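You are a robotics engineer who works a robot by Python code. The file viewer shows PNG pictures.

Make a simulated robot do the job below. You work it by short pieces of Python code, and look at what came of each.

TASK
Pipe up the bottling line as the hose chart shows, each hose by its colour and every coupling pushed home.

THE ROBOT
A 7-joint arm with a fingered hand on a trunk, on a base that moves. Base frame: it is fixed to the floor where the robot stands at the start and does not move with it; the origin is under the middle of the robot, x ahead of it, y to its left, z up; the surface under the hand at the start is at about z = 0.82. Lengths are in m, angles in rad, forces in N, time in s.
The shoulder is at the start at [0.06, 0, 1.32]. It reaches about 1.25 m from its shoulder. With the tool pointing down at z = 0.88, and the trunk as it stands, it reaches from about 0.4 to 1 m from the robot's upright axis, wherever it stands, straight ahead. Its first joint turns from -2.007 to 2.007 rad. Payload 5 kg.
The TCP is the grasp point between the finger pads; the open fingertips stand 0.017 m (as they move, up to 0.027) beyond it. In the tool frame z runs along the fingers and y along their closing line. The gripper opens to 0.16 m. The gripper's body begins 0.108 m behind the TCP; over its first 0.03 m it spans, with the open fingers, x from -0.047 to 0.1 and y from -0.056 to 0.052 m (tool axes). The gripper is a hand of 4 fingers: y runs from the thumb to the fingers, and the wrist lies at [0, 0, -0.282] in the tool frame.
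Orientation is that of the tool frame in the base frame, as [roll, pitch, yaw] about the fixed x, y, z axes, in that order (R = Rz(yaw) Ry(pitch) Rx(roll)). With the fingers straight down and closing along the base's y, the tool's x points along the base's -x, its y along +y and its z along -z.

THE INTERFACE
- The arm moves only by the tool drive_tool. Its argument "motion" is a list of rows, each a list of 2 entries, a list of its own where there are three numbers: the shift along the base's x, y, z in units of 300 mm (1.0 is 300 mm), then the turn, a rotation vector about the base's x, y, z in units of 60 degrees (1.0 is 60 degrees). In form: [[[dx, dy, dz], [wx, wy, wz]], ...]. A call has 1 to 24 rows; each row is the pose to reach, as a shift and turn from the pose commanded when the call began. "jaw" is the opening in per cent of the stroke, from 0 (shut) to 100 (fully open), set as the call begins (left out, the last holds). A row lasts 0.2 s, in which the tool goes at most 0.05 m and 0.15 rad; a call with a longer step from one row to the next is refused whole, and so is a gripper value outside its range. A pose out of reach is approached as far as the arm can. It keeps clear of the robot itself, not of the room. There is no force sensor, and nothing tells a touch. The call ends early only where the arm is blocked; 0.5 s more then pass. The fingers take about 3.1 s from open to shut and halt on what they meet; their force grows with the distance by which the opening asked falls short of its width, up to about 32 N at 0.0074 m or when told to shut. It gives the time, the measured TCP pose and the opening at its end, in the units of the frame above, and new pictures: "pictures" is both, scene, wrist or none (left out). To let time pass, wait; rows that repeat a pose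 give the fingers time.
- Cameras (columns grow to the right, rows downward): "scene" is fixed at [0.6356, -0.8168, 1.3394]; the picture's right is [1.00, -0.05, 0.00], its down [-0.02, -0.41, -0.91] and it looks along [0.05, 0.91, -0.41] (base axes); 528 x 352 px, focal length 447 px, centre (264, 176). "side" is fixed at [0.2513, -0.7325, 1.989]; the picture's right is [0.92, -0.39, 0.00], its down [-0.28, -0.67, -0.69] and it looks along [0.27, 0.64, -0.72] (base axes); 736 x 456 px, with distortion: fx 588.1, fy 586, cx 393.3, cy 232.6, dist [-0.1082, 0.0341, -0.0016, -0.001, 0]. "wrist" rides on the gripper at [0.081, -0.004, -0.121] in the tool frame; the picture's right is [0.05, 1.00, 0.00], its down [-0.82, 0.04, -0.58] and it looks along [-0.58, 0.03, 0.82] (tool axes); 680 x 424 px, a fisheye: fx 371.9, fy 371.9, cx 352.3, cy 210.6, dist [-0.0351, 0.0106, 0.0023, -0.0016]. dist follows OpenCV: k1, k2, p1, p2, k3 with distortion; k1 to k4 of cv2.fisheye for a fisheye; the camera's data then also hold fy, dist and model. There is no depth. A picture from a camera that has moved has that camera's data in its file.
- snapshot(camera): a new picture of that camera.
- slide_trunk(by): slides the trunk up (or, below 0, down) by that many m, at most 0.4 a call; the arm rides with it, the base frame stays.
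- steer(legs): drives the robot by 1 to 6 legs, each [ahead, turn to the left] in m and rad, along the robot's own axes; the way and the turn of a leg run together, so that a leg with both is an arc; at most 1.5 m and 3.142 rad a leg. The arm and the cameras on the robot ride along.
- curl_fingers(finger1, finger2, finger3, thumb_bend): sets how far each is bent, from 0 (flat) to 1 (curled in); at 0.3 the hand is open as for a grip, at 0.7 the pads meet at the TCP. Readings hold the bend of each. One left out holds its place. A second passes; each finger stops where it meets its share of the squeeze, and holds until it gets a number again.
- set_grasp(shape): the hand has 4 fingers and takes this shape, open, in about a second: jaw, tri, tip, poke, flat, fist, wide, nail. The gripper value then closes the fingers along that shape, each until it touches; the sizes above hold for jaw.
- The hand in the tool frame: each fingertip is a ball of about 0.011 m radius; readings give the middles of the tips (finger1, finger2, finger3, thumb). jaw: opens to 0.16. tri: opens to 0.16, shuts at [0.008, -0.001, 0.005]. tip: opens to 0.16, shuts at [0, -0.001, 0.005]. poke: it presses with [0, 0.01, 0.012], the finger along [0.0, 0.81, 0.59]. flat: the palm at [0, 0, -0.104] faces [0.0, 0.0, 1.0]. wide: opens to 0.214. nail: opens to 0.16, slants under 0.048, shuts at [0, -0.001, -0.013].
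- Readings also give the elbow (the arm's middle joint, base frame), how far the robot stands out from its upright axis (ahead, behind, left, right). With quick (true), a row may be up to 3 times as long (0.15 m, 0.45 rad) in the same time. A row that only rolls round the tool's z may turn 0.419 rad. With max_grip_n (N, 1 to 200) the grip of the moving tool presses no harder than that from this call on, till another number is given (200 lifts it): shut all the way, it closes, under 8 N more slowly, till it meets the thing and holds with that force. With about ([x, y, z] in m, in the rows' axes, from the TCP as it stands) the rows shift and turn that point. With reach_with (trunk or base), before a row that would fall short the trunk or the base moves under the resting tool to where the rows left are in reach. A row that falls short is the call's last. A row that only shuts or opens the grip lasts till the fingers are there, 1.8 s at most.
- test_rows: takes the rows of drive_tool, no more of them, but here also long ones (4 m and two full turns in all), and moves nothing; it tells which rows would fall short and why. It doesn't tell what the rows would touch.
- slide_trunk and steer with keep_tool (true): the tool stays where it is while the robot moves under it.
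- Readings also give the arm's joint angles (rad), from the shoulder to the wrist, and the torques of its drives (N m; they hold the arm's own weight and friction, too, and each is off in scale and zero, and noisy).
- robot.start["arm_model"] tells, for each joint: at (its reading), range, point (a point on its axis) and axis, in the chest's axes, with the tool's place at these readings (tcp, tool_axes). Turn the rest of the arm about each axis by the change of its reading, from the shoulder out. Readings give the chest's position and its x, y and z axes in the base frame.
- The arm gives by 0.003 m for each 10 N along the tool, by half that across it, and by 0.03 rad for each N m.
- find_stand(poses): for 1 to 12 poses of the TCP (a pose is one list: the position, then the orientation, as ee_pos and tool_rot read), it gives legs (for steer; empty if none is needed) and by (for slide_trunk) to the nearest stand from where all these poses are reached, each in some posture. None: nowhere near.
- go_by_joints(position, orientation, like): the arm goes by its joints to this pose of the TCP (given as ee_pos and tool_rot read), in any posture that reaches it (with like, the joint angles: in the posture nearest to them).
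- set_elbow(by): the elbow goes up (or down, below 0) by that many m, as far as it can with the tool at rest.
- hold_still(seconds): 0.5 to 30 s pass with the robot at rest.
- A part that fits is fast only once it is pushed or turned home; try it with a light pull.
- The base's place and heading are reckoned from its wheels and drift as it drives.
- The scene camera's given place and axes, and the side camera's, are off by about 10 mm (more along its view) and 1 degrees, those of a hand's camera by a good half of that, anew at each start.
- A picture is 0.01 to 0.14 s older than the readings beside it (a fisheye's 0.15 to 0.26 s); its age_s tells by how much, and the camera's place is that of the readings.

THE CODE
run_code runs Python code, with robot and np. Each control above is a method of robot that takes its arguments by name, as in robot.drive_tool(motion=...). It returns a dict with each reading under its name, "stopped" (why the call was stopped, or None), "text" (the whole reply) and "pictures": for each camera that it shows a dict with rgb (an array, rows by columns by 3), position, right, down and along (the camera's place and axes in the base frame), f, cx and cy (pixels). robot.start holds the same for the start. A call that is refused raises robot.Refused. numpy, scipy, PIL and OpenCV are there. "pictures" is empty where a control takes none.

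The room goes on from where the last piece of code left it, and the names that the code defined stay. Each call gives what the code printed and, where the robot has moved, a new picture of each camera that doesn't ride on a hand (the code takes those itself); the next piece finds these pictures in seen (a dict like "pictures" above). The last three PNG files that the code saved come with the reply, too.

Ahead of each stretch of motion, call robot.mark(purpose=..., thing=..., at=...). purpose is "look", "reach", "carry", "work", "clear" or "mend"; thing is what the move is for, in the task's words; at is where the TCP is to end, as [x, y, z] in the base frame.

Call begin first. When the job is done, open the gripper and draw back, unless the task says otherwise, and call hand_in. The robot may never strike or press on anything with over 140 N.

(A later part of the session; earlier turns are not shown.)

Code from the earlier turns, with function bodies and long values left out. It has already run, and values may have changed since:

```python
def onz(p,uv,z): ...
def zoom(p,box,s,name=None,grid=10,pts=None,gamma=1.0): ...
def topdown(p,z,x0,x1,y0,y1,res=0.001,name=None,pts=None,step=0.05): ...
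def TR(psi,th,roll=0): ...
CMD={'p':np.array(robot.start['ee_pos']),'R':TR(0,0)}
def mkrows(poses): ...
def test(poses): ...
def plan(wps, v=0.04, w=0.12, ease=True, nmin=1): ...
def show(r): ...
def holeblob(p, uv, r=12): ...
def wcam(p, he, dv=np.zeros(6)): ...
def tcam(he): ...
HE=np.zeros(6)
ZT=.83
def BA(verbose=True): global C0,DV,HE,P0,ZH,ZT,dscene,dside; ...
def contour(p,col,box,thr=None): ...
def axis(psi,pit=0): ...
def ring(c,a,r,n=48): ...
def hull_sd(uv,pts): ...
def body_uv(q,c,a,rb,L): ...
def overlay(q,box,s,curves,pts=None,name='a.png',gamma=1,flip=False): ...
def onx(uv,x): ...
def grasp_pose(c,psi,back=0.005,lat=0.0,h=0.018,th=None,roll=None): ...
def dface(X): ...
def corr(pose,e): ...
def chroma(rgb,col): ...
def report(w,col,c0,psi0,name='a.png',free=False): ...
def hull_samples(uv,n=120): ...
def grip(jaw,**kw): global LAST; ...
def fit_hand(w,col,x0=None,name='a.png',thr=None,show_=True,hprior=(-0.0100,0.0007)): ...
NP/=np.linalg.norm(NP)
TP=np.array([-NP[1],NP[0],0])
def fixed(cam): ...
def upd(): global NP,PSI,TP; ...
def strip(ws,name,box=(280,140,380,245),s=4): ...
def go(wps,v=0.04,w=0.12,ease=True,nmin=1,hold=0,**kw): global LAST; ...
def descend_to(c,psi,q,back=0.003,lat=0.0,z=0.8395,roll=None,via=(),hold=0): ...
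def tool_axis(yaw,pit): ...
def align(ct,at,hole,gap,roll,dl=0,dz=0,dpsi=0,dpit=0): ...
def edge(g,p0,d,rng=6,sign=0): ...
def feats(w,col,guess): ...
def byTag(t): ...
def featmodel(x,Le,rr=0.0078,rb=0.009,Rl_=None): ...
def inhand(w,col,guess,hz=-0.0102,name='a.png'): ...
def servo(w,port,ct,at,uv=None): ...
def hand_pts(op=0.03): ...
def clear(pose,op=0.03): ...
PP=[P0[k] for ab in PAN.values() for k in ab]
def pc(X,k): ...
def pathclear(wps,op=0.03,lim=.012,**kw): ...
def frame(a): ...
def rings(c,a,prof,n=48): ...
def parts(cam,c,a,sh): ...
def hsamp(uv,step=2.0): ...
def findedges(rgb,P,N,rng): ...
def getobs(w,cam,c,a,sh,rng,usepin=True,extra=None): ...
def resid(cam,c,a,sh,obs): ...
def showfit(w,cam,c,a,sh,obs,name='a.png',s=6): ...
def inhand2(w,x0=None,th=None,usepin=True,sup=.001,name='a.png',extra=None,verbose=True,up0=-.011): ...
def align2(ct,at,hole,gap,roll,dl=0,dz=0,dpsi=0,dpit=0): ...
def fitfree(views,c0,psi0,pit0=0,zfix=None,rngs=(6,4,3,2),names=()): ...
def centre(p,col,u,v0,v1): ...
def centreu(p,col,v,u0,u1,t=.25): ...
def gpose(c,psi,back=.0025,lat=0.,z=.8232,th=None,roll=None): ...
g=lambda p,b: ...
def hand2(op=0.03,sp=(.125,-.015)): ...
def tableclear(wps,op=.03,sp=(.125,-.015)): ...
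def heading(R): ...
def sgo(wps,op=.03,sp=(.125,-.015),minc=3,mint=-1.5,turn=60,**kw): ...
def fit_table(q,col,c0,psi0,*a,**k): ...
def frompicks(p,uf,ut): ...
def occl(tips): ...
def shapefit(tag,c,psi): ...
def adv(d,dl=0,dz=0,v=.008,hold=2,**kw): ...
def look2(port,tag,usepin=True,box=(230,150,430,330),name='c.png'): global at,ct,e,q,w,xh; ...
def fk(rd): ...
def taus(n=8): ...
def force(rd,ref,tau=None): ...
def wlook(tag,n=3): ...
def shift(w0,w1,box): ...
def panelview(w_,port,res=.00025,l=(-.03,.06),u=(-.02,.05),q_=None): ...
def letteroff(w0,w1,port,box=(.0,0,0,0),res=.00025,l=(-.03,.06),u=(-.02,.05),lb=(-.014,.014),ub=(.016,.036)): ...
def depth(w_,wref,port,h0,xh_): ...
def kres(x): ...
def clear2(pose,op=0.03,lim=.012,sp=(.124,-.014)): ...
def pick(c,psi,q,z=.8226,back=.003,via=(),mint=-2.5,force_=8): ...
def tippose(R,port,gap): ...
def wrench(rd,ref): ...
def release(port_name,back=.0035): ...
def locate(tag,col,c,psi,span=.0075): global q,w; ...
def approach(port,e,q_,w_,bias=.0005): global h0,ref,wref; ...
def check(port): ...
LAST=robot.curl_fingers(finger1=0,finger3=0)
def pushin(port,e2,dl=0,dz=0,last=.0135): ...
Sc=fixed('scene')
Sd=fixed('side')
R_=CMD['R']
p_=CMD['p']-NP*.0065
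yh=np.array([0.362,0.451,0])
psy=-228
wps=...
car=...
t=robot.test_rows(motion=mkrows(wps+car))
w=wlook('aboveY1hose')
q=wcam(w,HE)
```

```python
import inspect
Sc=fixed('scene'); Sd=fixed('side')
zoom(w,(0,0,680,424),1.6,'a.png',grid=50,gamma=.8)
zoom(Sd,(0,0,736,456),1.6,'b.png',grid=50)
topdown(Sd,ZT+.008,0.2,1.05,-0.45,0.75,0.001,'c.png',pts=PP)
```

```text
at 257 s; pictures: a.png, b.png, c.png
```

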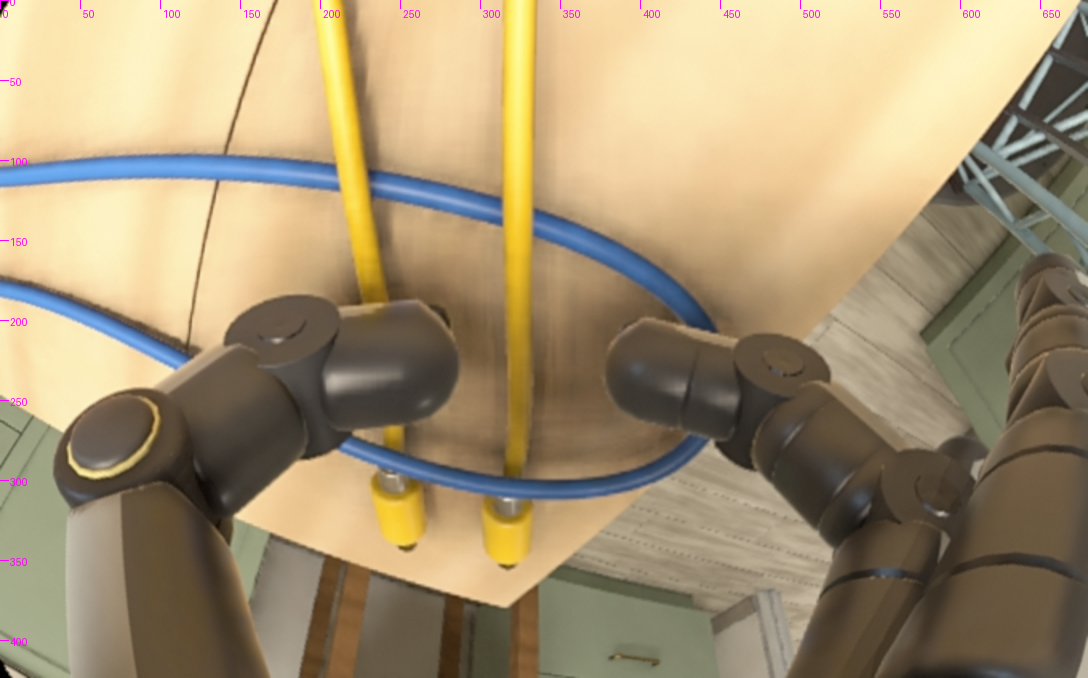

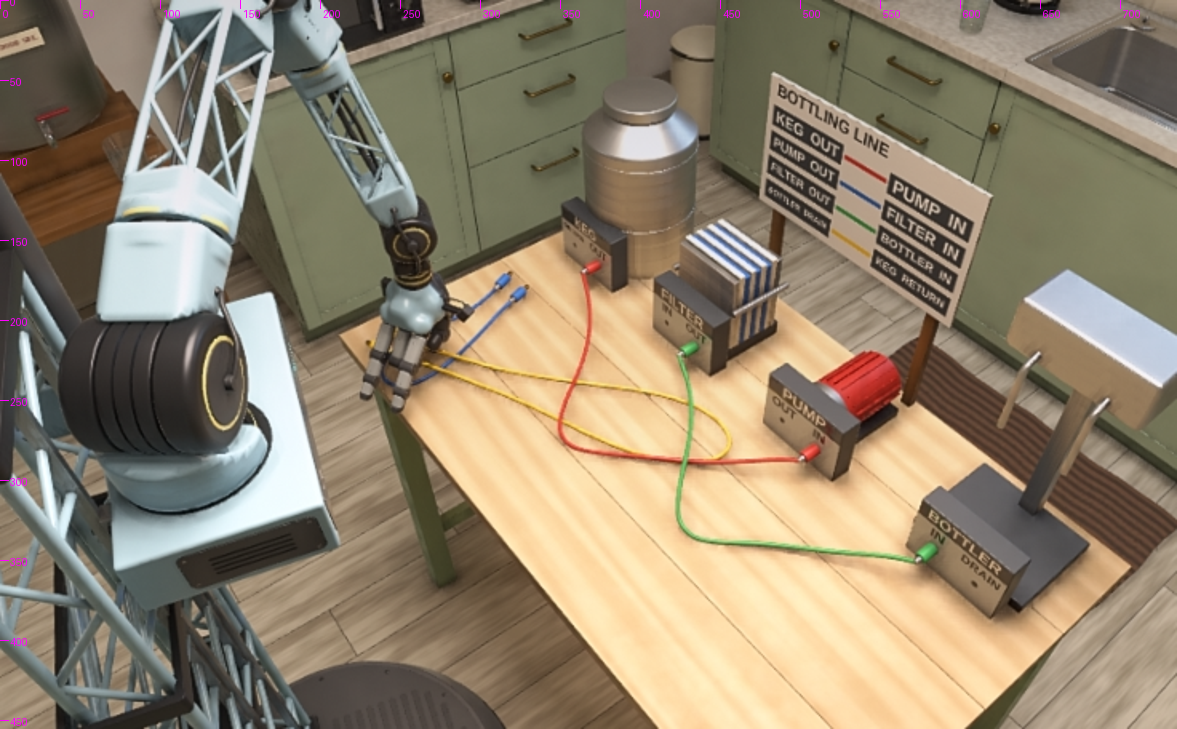

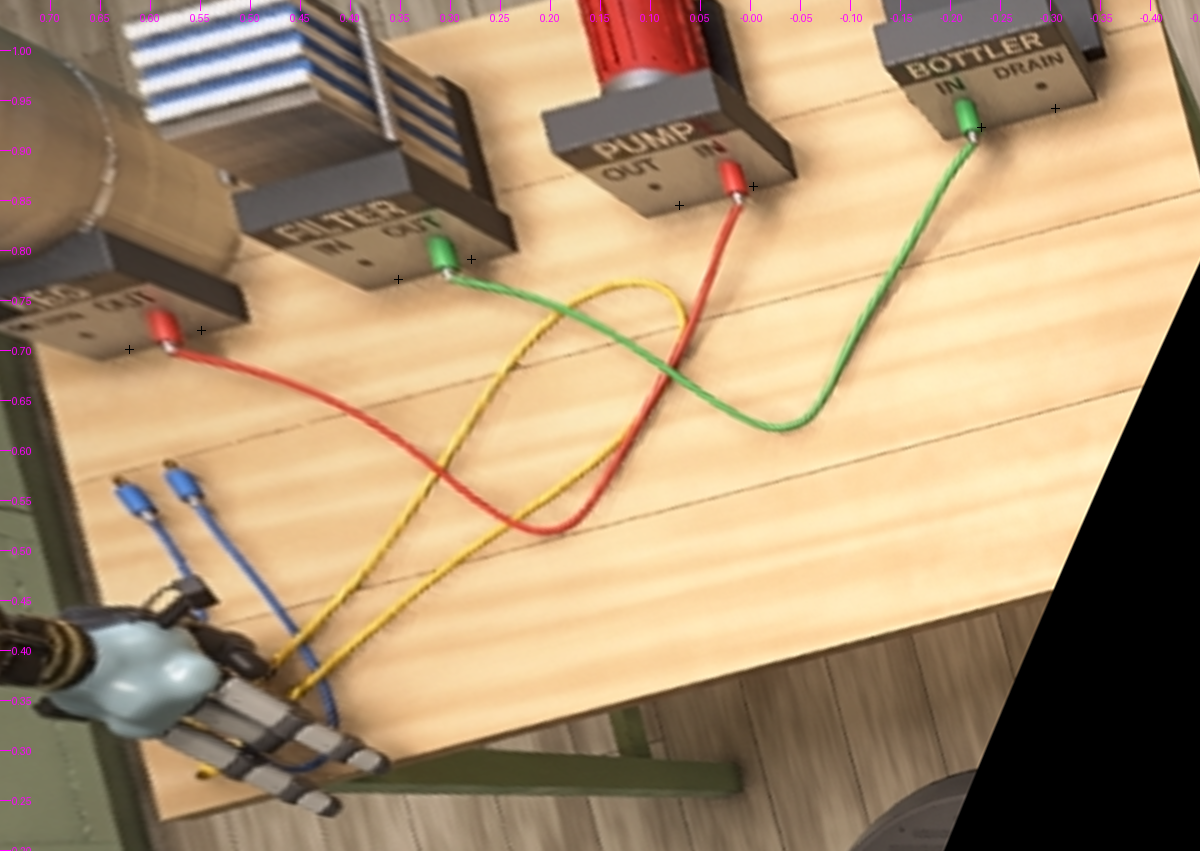

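```python
print(q['tcp'],CMD['p'])
for v in (10,50,90,160,190,220,250,280):
    uv=centreu(w,'yellow',v,300,350); ch,_=chroma(w['rgb'],'yellow'); wid=(ch[v,300:350]>.3).sum()
    print(v,np.round(uv,1),wid,[np.round(onz(q,uv,ZT+h),4)[:2] for h in (.003,.006,.010)])
for v in (10,50,90,160,270):
    uv=centreu(w,'yellow',v,180,270); print('Y2',v,np.round(uv,1),[np.round(onz(q,uv,ZT+h),4)[:2] for h in (.003,.009)])
for nm,uv in dict(f1=(318,314),t1=(317,354),f2=(246,300),t2=(254,342),A=(321,305),B=(324,134)).items(): print(nm,np.round(onz(q,np.array(uv,float),ZT+.009),4))
print(LAST['text'])
```

```text
[0.3602 0.4498 0.8501] [0.3601 0.4502 0.851 ]
10 [325.1  10. ] 19 [array([0.4087, 0.4045]), array([0.4089, 0.4041]), array([0.4091, 0.4036])]
50 [324.  50.] 21 [array([0.3985, 0.4156]), array([0.3989, 0.415 ]), array([0.3994, 0.4141])]
90 [323.4  90. ] 21 [array([0.3878, 0.4272]), array([0.3884, 0.4263]), array([0.3893, 0.4251])]
160 [323.2 160. ] 18 [array([0.3667, 0.4498]), array([0.3678, 0.4483]), array([0.3693, 0.4465])]
190 [323.6 190. ] 18 [array([0.3562, 0.4609]), array([0.3575, 0.4592]), array([0.3594, 0.457 ])]
220 [324. 220.] 16 [array([0.3445, 0.4733]), array([0.3461, 0.4714]), array([0.3483, 0.4688])]
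250 [323.6 250. ] 15 [array([0.3313, 0.4879]), array([0.3333, 0.4857]), array([0.3358, 0.4826])]
280 [322.2 280. ] 14 [array([0.3164, 0.5056]), array([0.3186, 0.5029]), array([0.3216, 0.4994])]
Y2 10 [208.9  10. ] [array([0.441 , 0.4316]), array([0.4399, 0.4296])]
Y2 50 [213.3  50. ] [array([0.4299, 0.4428]), array([0.4293, 0.4403])]
Y2 90 [218.1  90. ] [array([0.4184, 0.4546]), array([0.4183, 0.4516])]
Y2 160 [229.1 160. ] [array([0.3962, 0.4776]), array([0.3971, 0.4735])]
Y2 270 [245.6 270. ] [array([0.351 , 0.5298]), array([0.354 , 0.5234])]
f1 [0.302  0.5249 0.8294]
t1 [0.2704 0.5621 0.8294]
f2 [0.3394 0.5452 0.8294]
t2 [0.3095 0.5819 0.8294]
A [0.3067 0.517  0.8294]
B [0.3766 0.4383 0.8294]
t: 256.8
ee_pos: [0.3602, 0.4497, 0.8503]
tool_rot: [3.109, 0.052, -0.841]
grip_width: 0.0305
shape: nail
bend: [0.02, 0.68, 0.01, 0.53]
fingertips: [[0.0291, 0.1236, -0.0156], [-0.0007, 0.0251, -0.0123], [-0.0298, 0.1254, -0.0148], [-0.001, -0.0273, -0.0135]]
joint angles: [-1.169, 1.028, -0.248, 2.009, 1.122, 0.304, 2.34]
joint torques: [-0.06, -38.54, -5.58, -2.79, -0.17, 0.31, 0.1]
elbow: [0.2443, 0.4105, 1.5751]
joints allow a turn about the tool's z of: [0.873, -6.283]
trunk travel left (down, up): [-0.707, 0.283]
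robot x, y, heading: [0.0014, -0.0002, 0.003]
stands out: [0.451, 0.31, 0.522, 0.35]
chest position: [-0.0007, 0.0008, 1.3499]
chest axes: [[1.0, 0.0, 0.0001], [0.0, 1.0, -0.0004], [-0.0001, 0.0004, 1.0]]
at 257 s; pictures: none, as the robot has not moved
```

```python
pt=np.array([0.3455,0.4722]); psi=-228
robot.mark(purpose='reach',thing='yellow hose, first end',at=[0.344,0.471,0.822])
e_=q['tcp']-CMD['p']; e_[2]=0
p1,R1_=gpose(pt,psi,back=0,z=.840); p2,R2_=gpose(pt,psi,back=0,z=.8224)
sgo([(p1-e_,R1_),(p2-e_,R2_)],v=0.012,hold=1,mint=-2.5,jaw=11)
w=wlook('atY1'); q=wcam(w,HE); zoom(w,(0,0,680,424),1.6,'a.png',grid=50,gamma=.8); print(LAST['fingertips'],LAST['grip_width'])
```

```text
near: {} table: {'f2': 1.9, 'thumb': -0.2}
t 258.3 stopped None pos [0.3439, 0.471, 0.8213] err mm [ 0.4 -0.8 -1.1] rot err [ 0.0041 -0.0035 -0.0007]
  bend [0.02, 0.71, 0.02, 0.56] tips [[0.0291, 0.1236, -0.0156], [-0.0001, 0.0192, -0.0128], [-0.0296, 0.1229, -0.0141], [0.0006, -0.0215, -0.0134]]
  q [-1.192, 1.084, -0.222, 1.958, 1.143, 0.281, 2.368] tau [-0.17, -38.81, -2.87, -2.87, 0.13, 0.63, 0.22] elbow [0.2397, 0.4217, 1.548]
[[0.0291, 0.1236, -0.0156], [-0.0001, 0.0192, -0.0128], [-0.0296, 0.1229, -0.0141], [0.0006, -0.0215, -0.0134]] 0.0169
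at 258 s; pictures: scene, side, a.png
```

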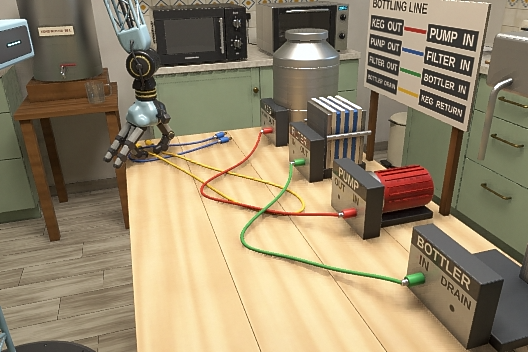

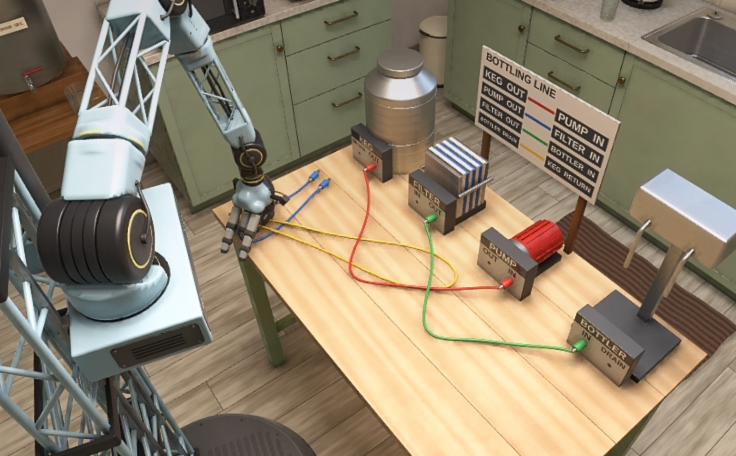

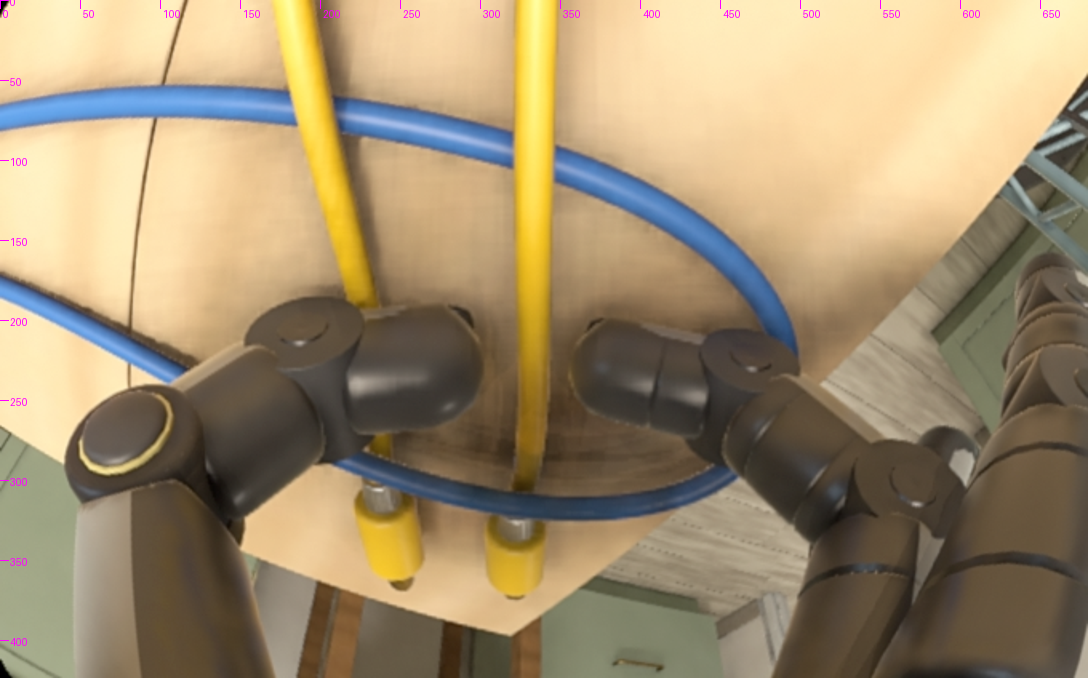

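```python
grip(0,max_grip_n=10)
robot.mark(purpose='carry',thing='yellow hose, first end',at=[0.35,0.465,0.87])
a_=axis(psi)
p0_=CMD['p'].copy()
sgo([(p0_+[0,0,.014],TR(psi,2,5)),(p0_-a_*.008+[0,0,.05],TR(psi,0,5))],op=.001,sp=(.095,.004),mint=-12,v=.015,hold=1)
w=wlook('liftY1'); q=wcam(w,HE); zoom(w,(0,0,680,424),1.6,'a.png',grid=50,gamma=.8); print(LAST['fingertips'],LAST['grip_width'])
Sc=fixed('scene'); Sd=fixed('side'); zoom(Sc,(80,90,260,210),6,'b.png',grid=20); zoom(Sd,(190,150,370,290),6,'c.png',grid=20)
```

```text
t 259.4 stopped None pos [0.3436, 0.4708, 0.8216] err mm [ 0.1 -1.  -0.8] rot err [ 0.0054 -0.005  -0.0008]
  bend [0.02, 0.74, 0.02, 0.59] tips [[0.0296, 0.1247, -0.0147], [-0.0001, 0.0094, -0.0112], [-0.0294, 0.123, -0.0128], [-0.0001, -0.0168, -0.0132]]
  q [-1.192, 1.084, -0.222, 1.96, 1.145, 0.279, 2.367] tau [-0.51, -38.75, -2.99, -4.02, -0.08, 0.21, 0.24] elbow [0.2379, 0.4241, 1.5476]
  width 0.0002
near: {} table: {'f3': -0.5, 'f1': -3.1}
t 261.1 stopped None pos [0.35, 0.4665, 0.8709] err mm [ 1.1  0.6 -1.5] rot err [-0.0003 -0.0012 -0.0042]
  bend [0.25, 0.75, 0.24, 0.85] tips [[0.0309, 0.0975, 0.0046], [-0.0001, 0.0094, -0.0112], [-0.0297, 0.0982, 0.0029], [0.0002, -0.015, -0.0135]]
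  q [-1.347, 1.037, -0.408, 1.965, 0.997, 0.459, 2.566] tau [-1.02, -39.32, -7.81, -4.21, -0.07, 0.23, 0.31] elbow [0.176, 0.4296, 1.5737]
[[0.0309, 0.0975, 0.0046], [-0.0001, 0.0094, -0.0112], [-0.0297, 0.0982, 0.0029], [0.0002, -0.015, -0.0135]] 0.0001
at 261 s; pictures: scene, side, a.png, b.png, c.png
```

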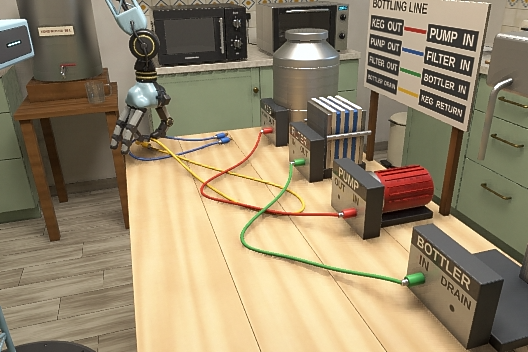

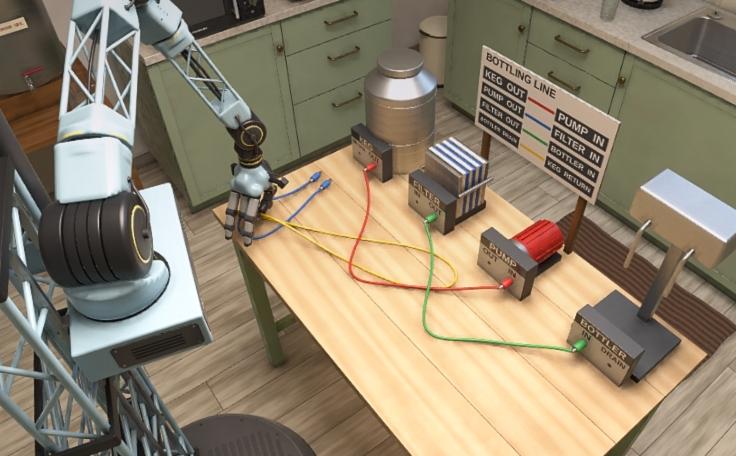

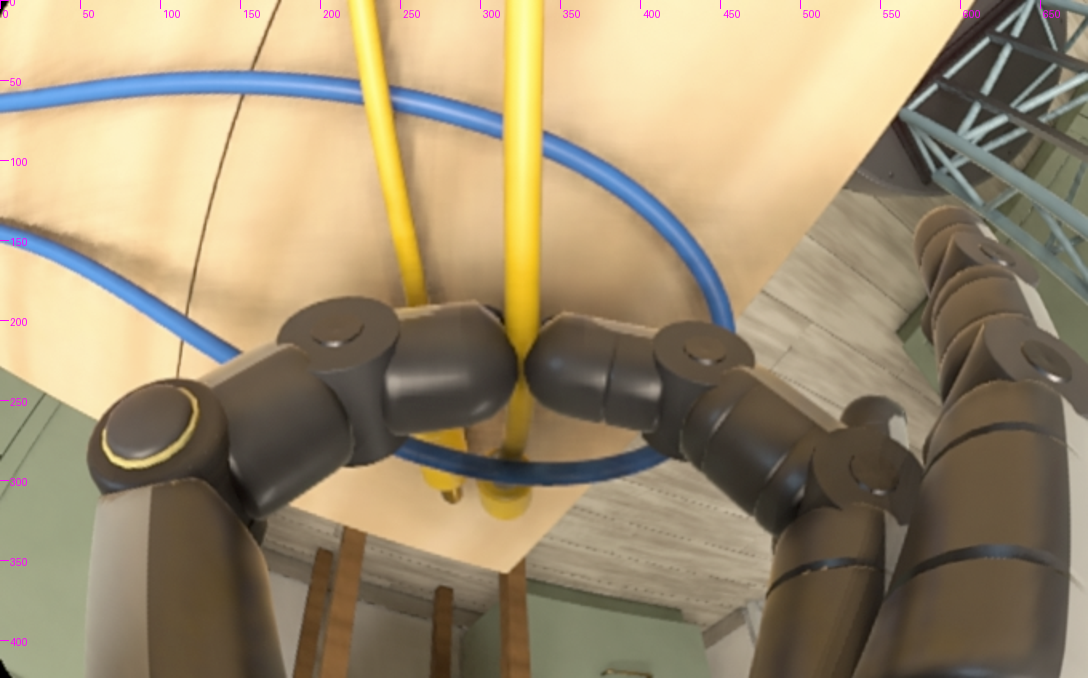

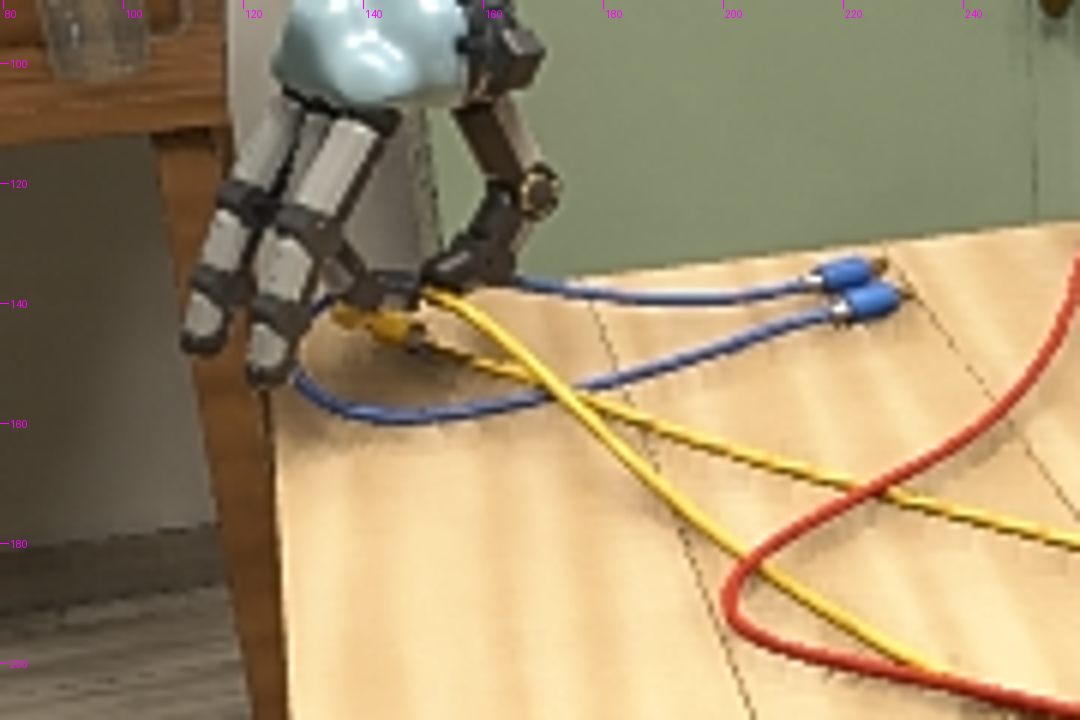

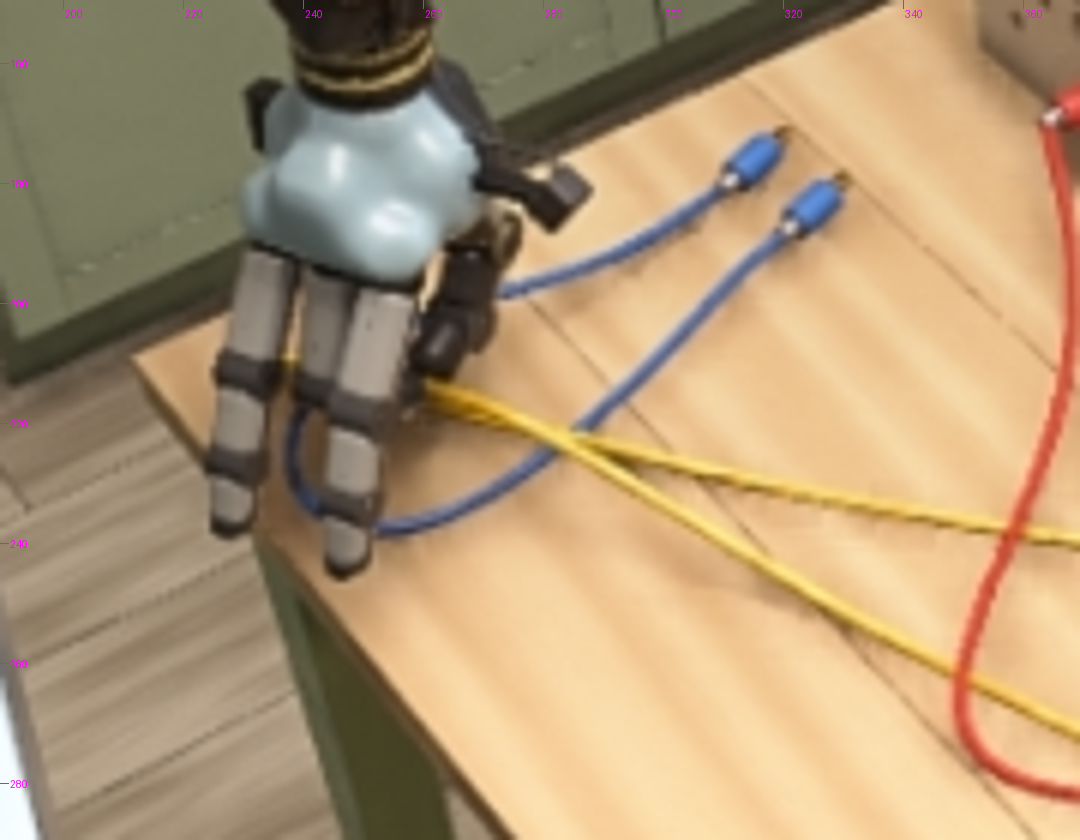

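```python
sgo([(p0_-a_*.035+[0,0,.10],TR(-226,-10,5))],op=.001,sp=(.095,.004),v=.015,hold=1)
w=wlook('liftY1b'); q=wcam(w,HE); zoom(w,(0,0,680,424),1.6,'a.png',grid=50,gamma=.8); print(LAST['fingertips'],LAST['grip_width'])
Sc=fixed('scene'); Sd=fixed('side'); zoom(Sc,(80,70,260,190),6,'b.png',grid=20); zoom(Sd,(190,130,370,270),6,'c.png',grid=20)
```

```text
t 262.7 stopped None pos [0.3673, 0.4457, 0.9202] err mm [ 0.4 -0.1 -2.2] rot err [-0.0036  0.002   0.0018]
  bend [0.27, 0.75, 0.27, 0.85] tips [[0.03, 0.0933, 0.0054], [-0.0001, 0.0094, -0.0112], [-0.0303, 0.0934, 0.005], [0.0002, -0.015, -0.0135]]
  q [-1.548, 1.028, -0.618, 1.986, 0.826, 0.545, 2.738] tau [-0.93, -37.12, -12.0, -4.1, -0.2, 0.1, 0.31] elbow [0.0955, 0.4452, 1.5805]
[[0.03, 0.0933, 0.0054], [-0.0001, 0.0094, -0.0112], [-0.0303, 0.0934, 0.005], [0.0002, -0.015, -0.0135]] 0.0001
at 263 s; pictures: scene, side, a.png, b.png, c.png
```

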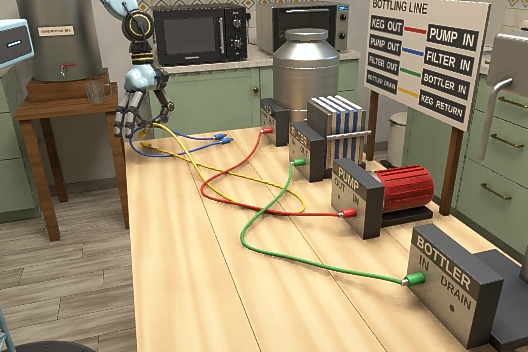

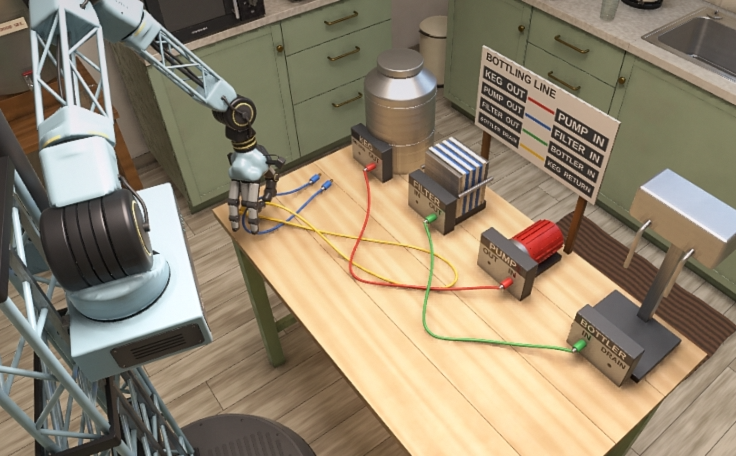

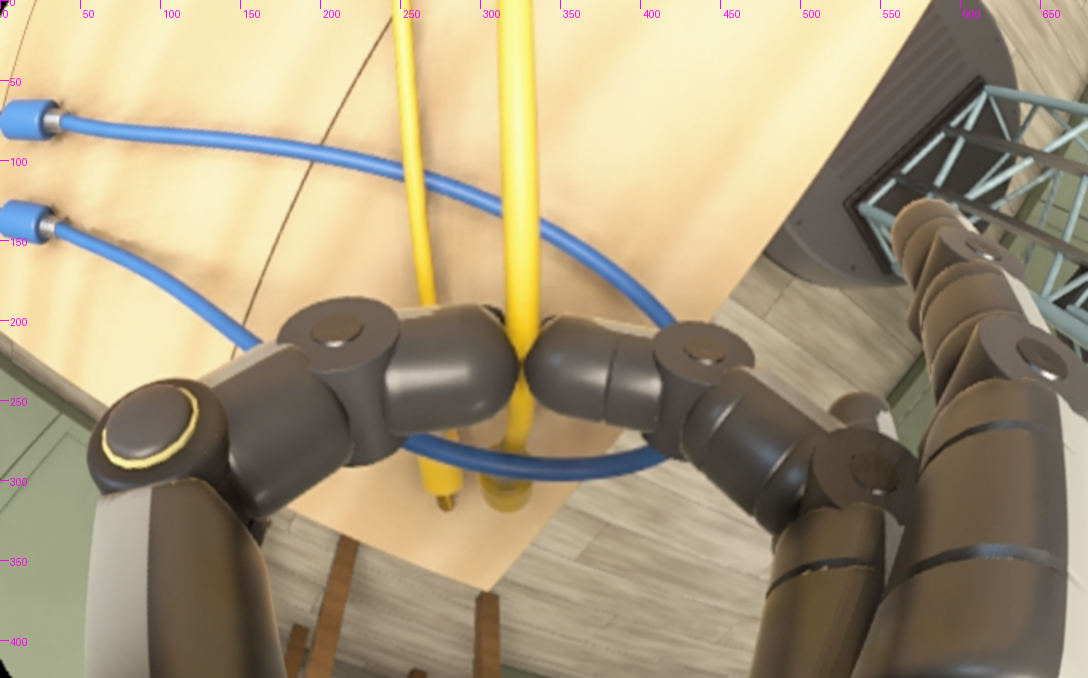

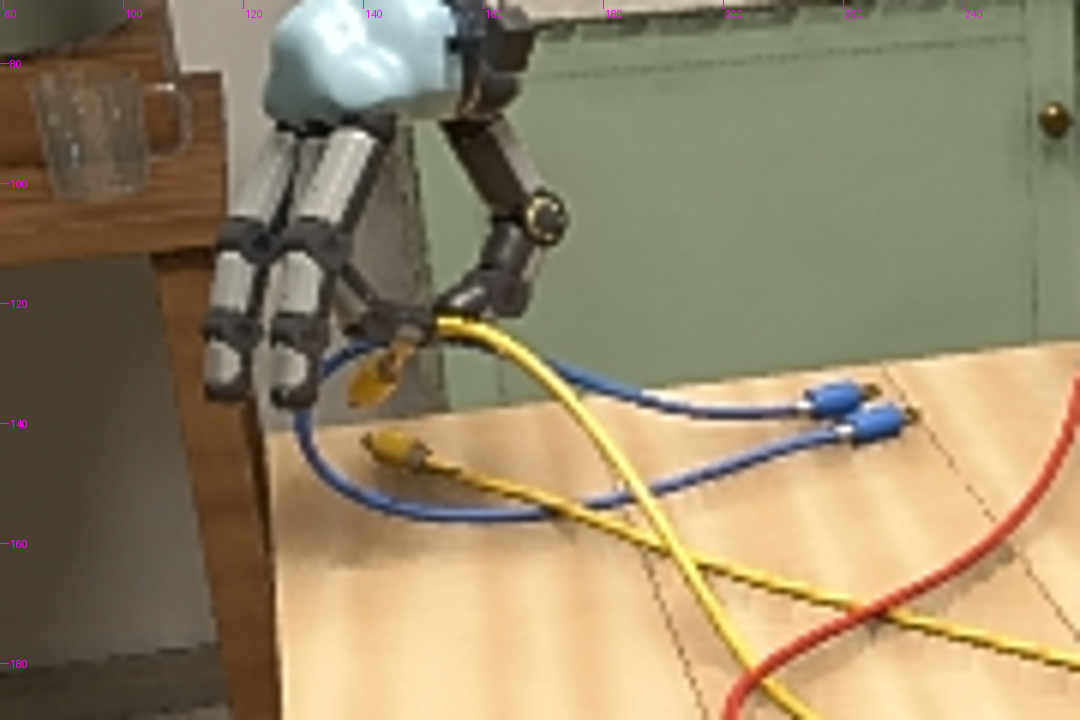

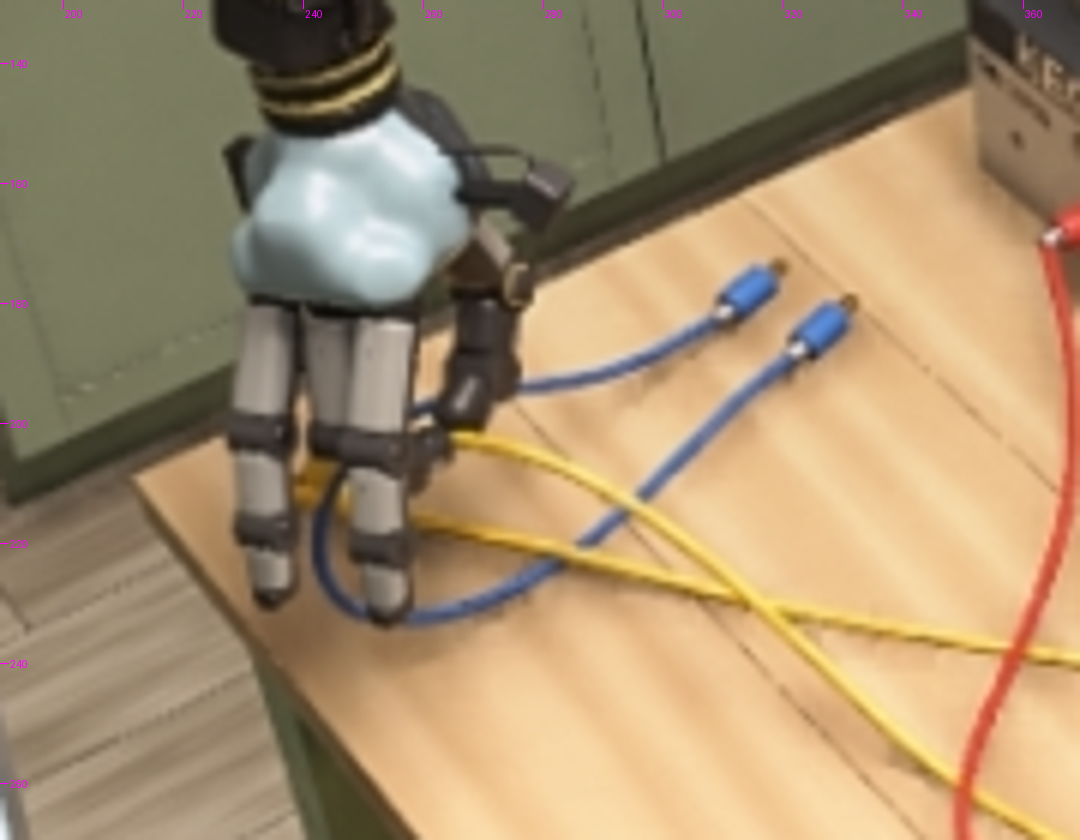

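```python
zoom(w,(270,230,380,340),9,'a.png',grid=10,gamma=.55)
zoom(Sc,(125,110,170,150),22,'b.png',grid=5,gamma=.8)
for th_,ps_,p_ in [(-50,-222,(0.375,0.435,0.935)),(-60,-215,(0.385,0.42,0.94))]:
    print(test([(np.array(p_),TR(ps_,th_,5))]))
```

```text
would fall short: row 1 (row 1: the arm would meet the robot's body; short by 0.012 m and 0.454 rad; another posture of the arm reaches the last pose; with reach_with the robot looks for a place from which the rows are in reach)
fingertips at the last pose, as now bent (base frame): [[0.331, 0.351, 0.961], [0.364, 0.434, 0.941], [0.3, 0.373, 0.916], [0.378, 0.453, 0.94]]
would fall short: row 1 (row 1: the arm would meet the robot's body; short by 0.026 m and 0.646 rad; another posture of the arm reaches the last pose; with reach_with the robot looks for a place from which the rows are in reach)
fingertips at the last pose, as now bent (base frame): [[0.349, 0.333, 0.97], [0.373, 0.418, 0.945], [0.321, 0.347, 0.918], [0.385, 0.438, 0.944]]
at 263 s; pictures: scene, side, a.png, b.png
```

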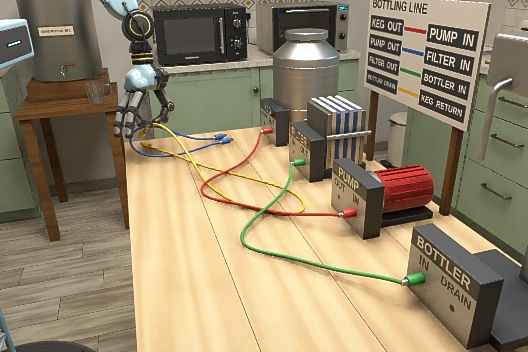

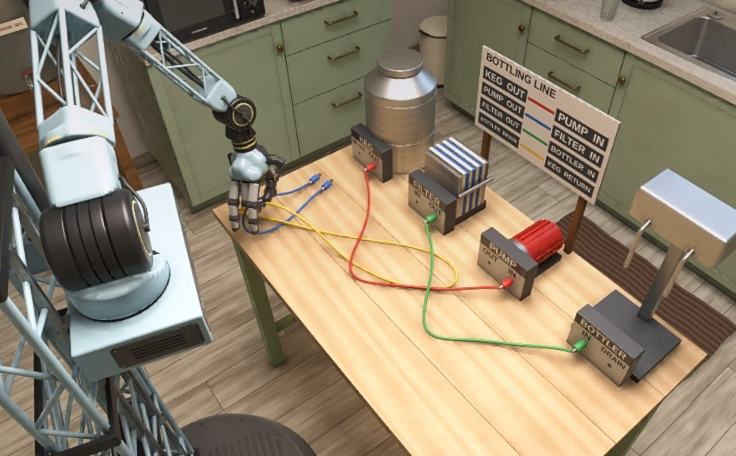

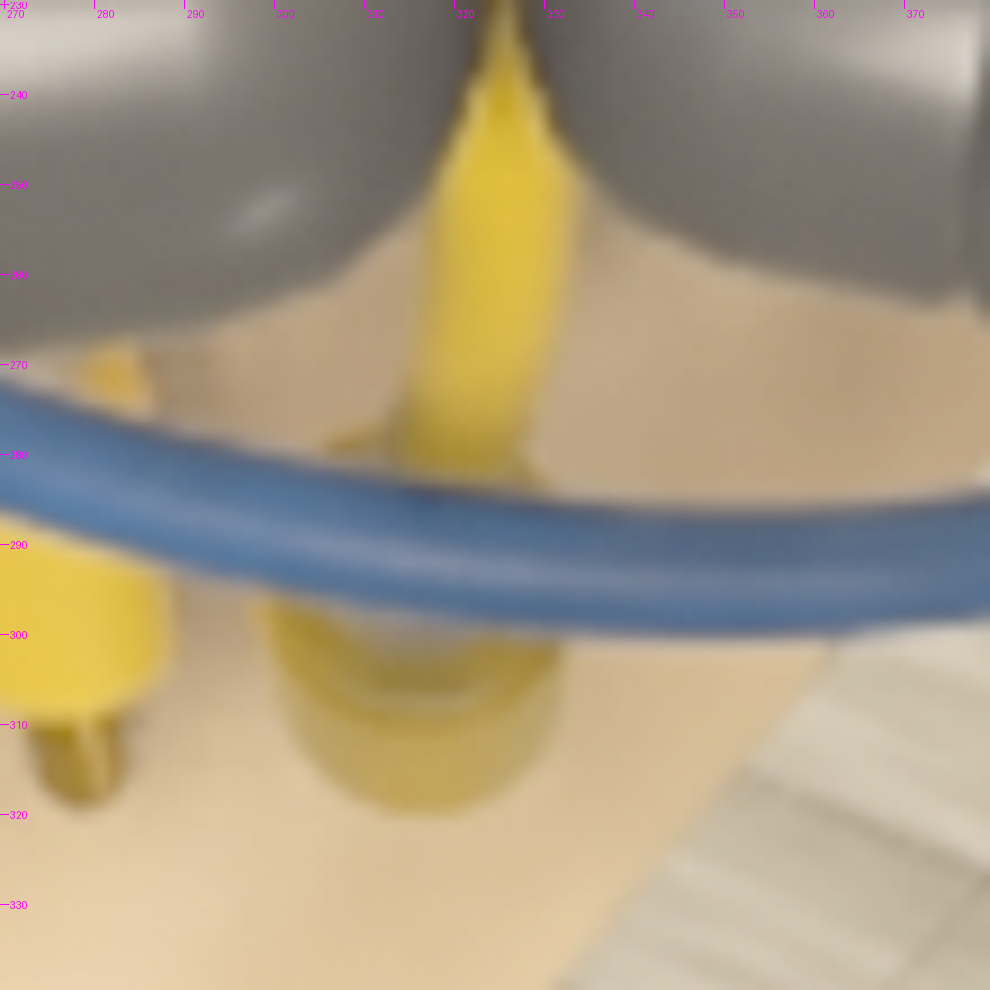

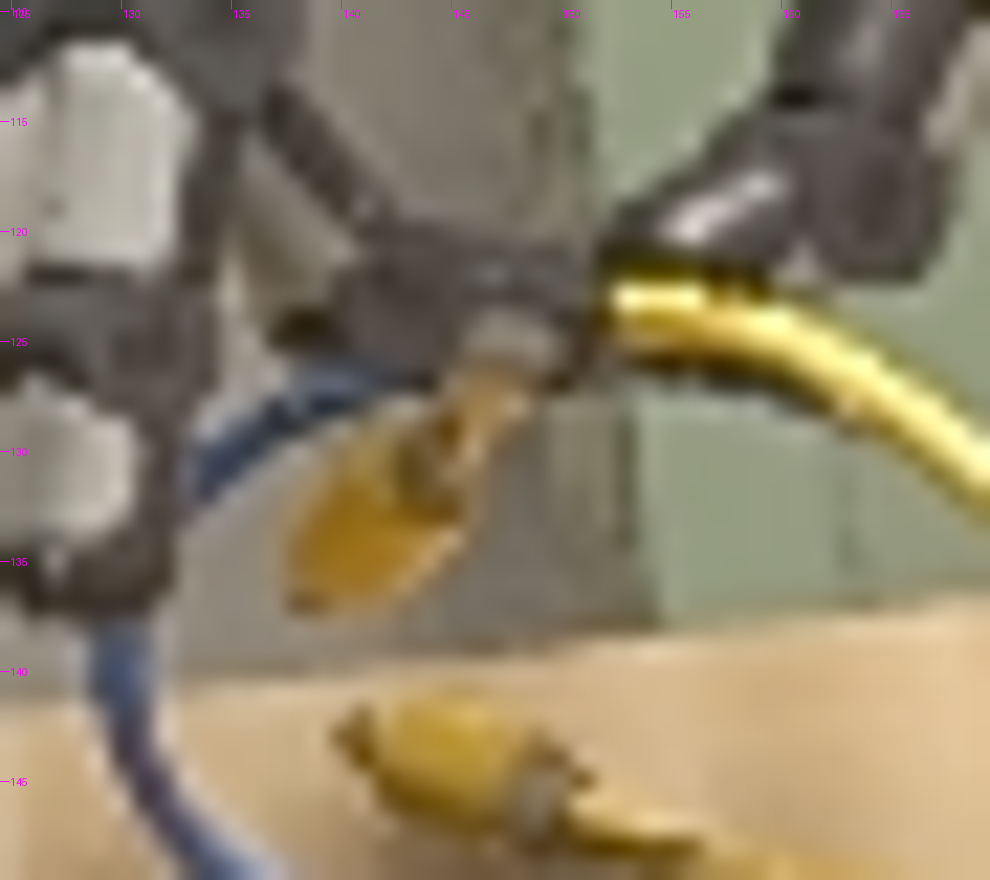

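```python
def tst(wps,v=.03,w_=.1):
    ps=plan(wps,v,w_,False)
    if len(ps)>24: ps=ps[::int(np.ceil(len(ps)/23))]+[ps[-1]]
    t=test(ps); return t.split('\n')[0][:170]
for p_ in [(0.375,0.435,0.935),(0.41,0.44,0.935),(0.385,0.40,0.935)]:
  for ps_ in (-240,-226,-210,-190):
    for th_ in (-30,-45):
      for ro in (5,-15,25):
        r=tst([(np.array(p_),TR(ps_,th_,ro))])
        print(p_,ps_,th_,ro,'OK' if 'short' not in r or r.startswith('all') else r[17:130])
```

```text
(0.375, 0.435, 0.935) -240 -30 5  row 4, 5 (row 4: the arm would meet the robot's body; short by 0.003 m and 0.07 rad; another posture of the arm 
(0.375, 0.435, 0.935) -240 -30 -15  row 4, 5, 6 (row 4: the arm would meet the robot's body; short by 0.003 m and 0.087 rad; another posture of the 
(0.375, 0.435, 0.935) -240 -30 25 OK
(0.375, 0.435, 0.935) -240 -45 5  row 4, 5, 6, 7 (row 4: the arm would meet the robot's body; short by 0.003 m and 0.105 rad; another posture of t
(0.375, 0.435, 0.935) -240 -45 -15  row 4, 5, 6, 7, 8 (row 4: the arm would meet the robot's body; short by 0.003 m and 0.122 rad; another posture o
(0.375, 0.435, 0.935) -240 -45 25  row 5, 6, 7 (row 5: the arm would meet the robot's body; short by 0.002 m and 0.07 rad; another posture of the a
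(0.375, 0.435, 0.935) -226 -30 5  row 4 (row 4: the arm would meet the robot's body; short by 0.005 m and 0.087 rad; another posture of the arm re
(0.375, 0.435, 0.935) -226 -30 -15  row 4, 5 (row 4: the arm would meet the robot's body; short by 0.004 m and 0.122 rad; another posture of the arm
(0.375, 0.435, 0.935) -226 -30 25 OK
(0.375, 0.435, 0.935) -226 -45 5  row 4, 5, 6, 7 (row 4: the arm would meet the robot's body; short by 0.003 m and 0.105 rad; another posture of t
(0.375, 0.435, 0.935) -226 -45 -15  row 4, 5, 6, 7, 8 (row 4: the arm would meet the robot's body; short by 0.003 m and 0.122 rad; another posture o
(0.375, 0.435, 0.935) -226 -45 25  row 6, 7, 8 (row 6: the arm would meet the robot's body; short by 0.003 m and 0.122 rad; another posture of the 
(0.375, 0.435, 0.935) -210 -30 5 OK
(0.375, 0.435, 0.935) -210 -30 -15  row 6 (row 6: the arm would meet the robot's body; short by 0.002 m and 0.07 rad; another posture of the arm rea
(0.375, 0.435, 0.935) -210 -30 25 OK
(0.375, 0.435, 0.935) -210 -45 5  row 4, 5, 6, 7 (row 4: the arm would meet the robot's body; short by 0.004 m and 0.14 rad; another posture of th
(0.375, 0.435, 0.935) -210 -45 -15  row 4, 5, 6, 7, 8 (row 4: the arm would meet the robot's body; short by 0.002 m and 0.087 rad; another posture o
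(0.375, 0.435, 0.935) -210 -45 25  row 6, 7, 8, 9 (row 6: the arm would meet the robot's body; short by 0.003 m and 0.122 rad; another posture of t
(0.375, 0.435, 0.935) -190 -30 5 OK
(0.375, 0.435, 0.935) -190 -30 -15 OK
(0.375, 0.435, 0.935) -190 -30 25 OK
(0.375, 0.435, 0.935) -190 -45 5  row 6, 7, 8, 9, 10 (row 6: the arm would meet the robot's body; short by 0.002 m and 0.087 rad; another posture 
(0.375, 0.435, 0.935) -190 -45 -15  row 6, 7, 8, 9 (row 6: the arm would meet the robot's body; short by 0.003 m and 0.122 rad; another posture of t
(0.375, 0.435, 0.935) -190 -45 25  row 7, 8, 9, 10, 11 (row 7: the arm would meet the robot's body; short by 0.002 m and 0.087 rad; another posture
(0.41, 0.44, 0.935) -240 -30 5  row 5 (row 5: the arm would meet the robot's body; short by 0.011 m and 0.105 rad; another posture of the arm re
(0.41, 0.44, 0.935) -240 -30 -15  row 4, 5, 6 (row 4: the arm would meet the robot's body; short by 0.005 m and 0.07 rad; another posture of the a
(0.41, 0.44, 0.935) -240 -30 25 OK
(0.41, 0.44, 0.935) -240 -45 5  row 4, 5, 6, 7 (row 4: the arm would meet the robot's body; short by 0.006 m and 0.087 rad; another posture of t
(0.41, 0.44, 0.935) -240 -45 -15  row 4, 5, 6, 7, 8 (row 4: the arm would meet the robot's body; short by 0.007 m and 0.105 rad; another posture o
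(0.41, 0.44, 0.935) -240 -45 25 OK
(0.41, 0.44, 0.935) -226 -30 5  row 4 (row 4: the arm would meet the robot's body; short by 0.004 m and 0.035 rad; another posture of the arm re
(0.41, 0.44, 0.935) -226 -30 -15  row 4, 5 (row 4: the arm would meet the robot's body; short by 0.006 m and 0.07 rad; another posture of the arm 
(0.41, 0.44, 0.935) -226 -30 25 OK
(0.41, 0.44, 0.935) -226 -45 5  row 4, 5, 6, 7 (row 4: the arm would meet the robot's body; short by 0.005 m and 0.07 rad; another posture of th
(0.41, 0.44, 0.935) -226 -45 -15  row 4, 5, 6, 7, 8 (row 4: the arm would meet the robot's body; short by 0.005 m and 0.07 rad; another posture of
(0.41, 0.44, 0.935) -226 -45 25  row 7, 8 (row 7: the arm would meet the robot's body; short by 0.004 m and 0.07 rad; another posture of the arm 
(0.41, 0.44, 0.935) -210 -30 5 OK
(0.41, 0.44, 0.935) -210 -30 -15 OK
(0.41, 0.44, 0.935) -210 -30 25 OK
(0.41, 0.44, 0.935) -210 -45 5  row 4, 5, 6, 7 (row 4: the arm would meet the robot's body; short by 0.006 m and 0.087 rad; another posture of t
(0.41, 0.44, 0.935) -210 -45 -15  row 4, 5, 6, 7, 8 (row 4: the arm would meet the robot's body; short by 0.004 m and 0.07 rad; another posture of
(0.41, 0.44, 0.935) -210 -45 25  row 7, 8, 9 (row 7: the arm would meet the robot's body; short by 0.004 m and 0.07 rad; another posture of the a
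(0.41, 0.44, 0.935) -190 -30 5 OK
(0.41, 0.44, 0.935) -190 -30 -15 OK
(0.41, 0.44, 0.935) -190 -30 25 OK
(0.41, 0.44, 0.935) -190 -45 5  row 7, 8, 9, 10 (row 7: the arm would meet the robot's body; short by 0.006 m and 0.122 rad; another posture of 
(0.41, 0.44, 0.935) -190 -45 -15 OK
(0.41, 0.44, 0.935) -190 -45 25  row 8, 9, 10, 11 (row 8: the arm would meet the robot's body; short by 0.006 m and 0.14 rad; another posture of 
(0.385, 0.4, 0.935) -240 -30 5  row 5 (row 5: the arm would meet the robot's body; short by 0.012 m and 0.105 rad; another posture of the arm re
(0.385, 0.4, 0.935) -240 -30 -15  row 4, 5, 6 (row 4: the arm would meet the robot's body; short by 0.005 m and 0.052 rad; another posture of the 
(0.385, 0.4, 0.935) -240 -30 25 OK
(0.385, 0.4, 0.935) -240 -45 5  row 4, 5, 6, 7 (row 4: the arm would meet the robot's body; short by 0.007 m and 0.087 rad; another posture of t
(0.385, 0.4, 0.935) -240 -45 -15  row 4, 5, 6, 7, 8 (row 4: the arm would meet the robot's body; short by 0.008 m and 0.122 rad; another posture o
(0.385, 0.4, 0.935) -240 -45 25  row 6, 7 (row 6: the arm would meet the robot's body; short by 0.007 m and 0.087 rad; another posture of the arm
(0.385, 0.4, 0.935) -226 -30 5  row 4 (row 4: the arm would meet the robot's body; short by 0.01 m and 0.07 rad; another posture of the arm reac
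(0.385, 0.4, 0.935) -226 -30 -15  row 4, 5 (row 4: the arm would meet the robot's body; short by 0.007 m and 0.07 rad; another posture of the arm 
(0.385, 0.4, 0.935) -226 -30 25 OK
(0.385, 0.4, 0.935) -226 -45 5  row 4, 5, 6, 7 (row 4: the arm would meet the robot's body; short by 0.006 m and 0.07 rad; another posture of th
(0.385, 0.4, 0.935) -226 -45 -15  row 4, 5, 6, 7, 8 (row 4: the arm would meet the robot's body; short by 0.006 m and 0.087 rad; another posture o
(0.385, 0.4, 0.935) -226 -45 25  row 6, 7, 8 (row 6: the arm would meet the robot's body; short by 0.006 m and 0.087 rad; another posture of the 
(0.385, 0.4, 0.935) -210 -30 5 OK
(0.385, 0.4, 0.935) -210 -30 -15 OK
(0.385, 0.4, 0.935) -210 -30 25 OK
(0.385, 0.4, 0.935) -210 -45 5  row 4, 5, 6, 7 (row 4: the arm would meet the robot's body; short by 0.007 m and 0.105 rad; another posture of t
(0.385, 0.4, 0.935) -210 -45 -15  row 4, 5, 6, 7, 8 (row 4: the arm would meet the robot's body; short by 0.005 m and 0.07 rad; another posture of
(0.385, 0.4, 0.935) -210 -45 25  row 7, 8, 9 (row 7: the arm would meet the robot's body; short by 0.009 m and 0.14 rad; another posture of the a
(0.385, 0.4, 0.935) -190 -30 5 OK
(0.385, 0.4, 0.935) -190 -30 -15 OK
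(0.385, 0.4, 0.935) -190 -30 25 OK
(0.385, 0.4, 0.935) -190 -45 5  row 7, 8, 9, 10 (row 7: the arm would meet the robot's body; short by 0.008 m and 0.14 rad; another posture of t
(0.385, 0.4, 0.935) -190 -45 -15 OK
(0.385, 0.4, 0.935) -190 -45 25  row 7, 8, 9, 10, 11 (row 7: the arm would meet the robot's body; short by 0.004 m and 0.087 rad; another posture
at 263 s; pictures: scene, side
```

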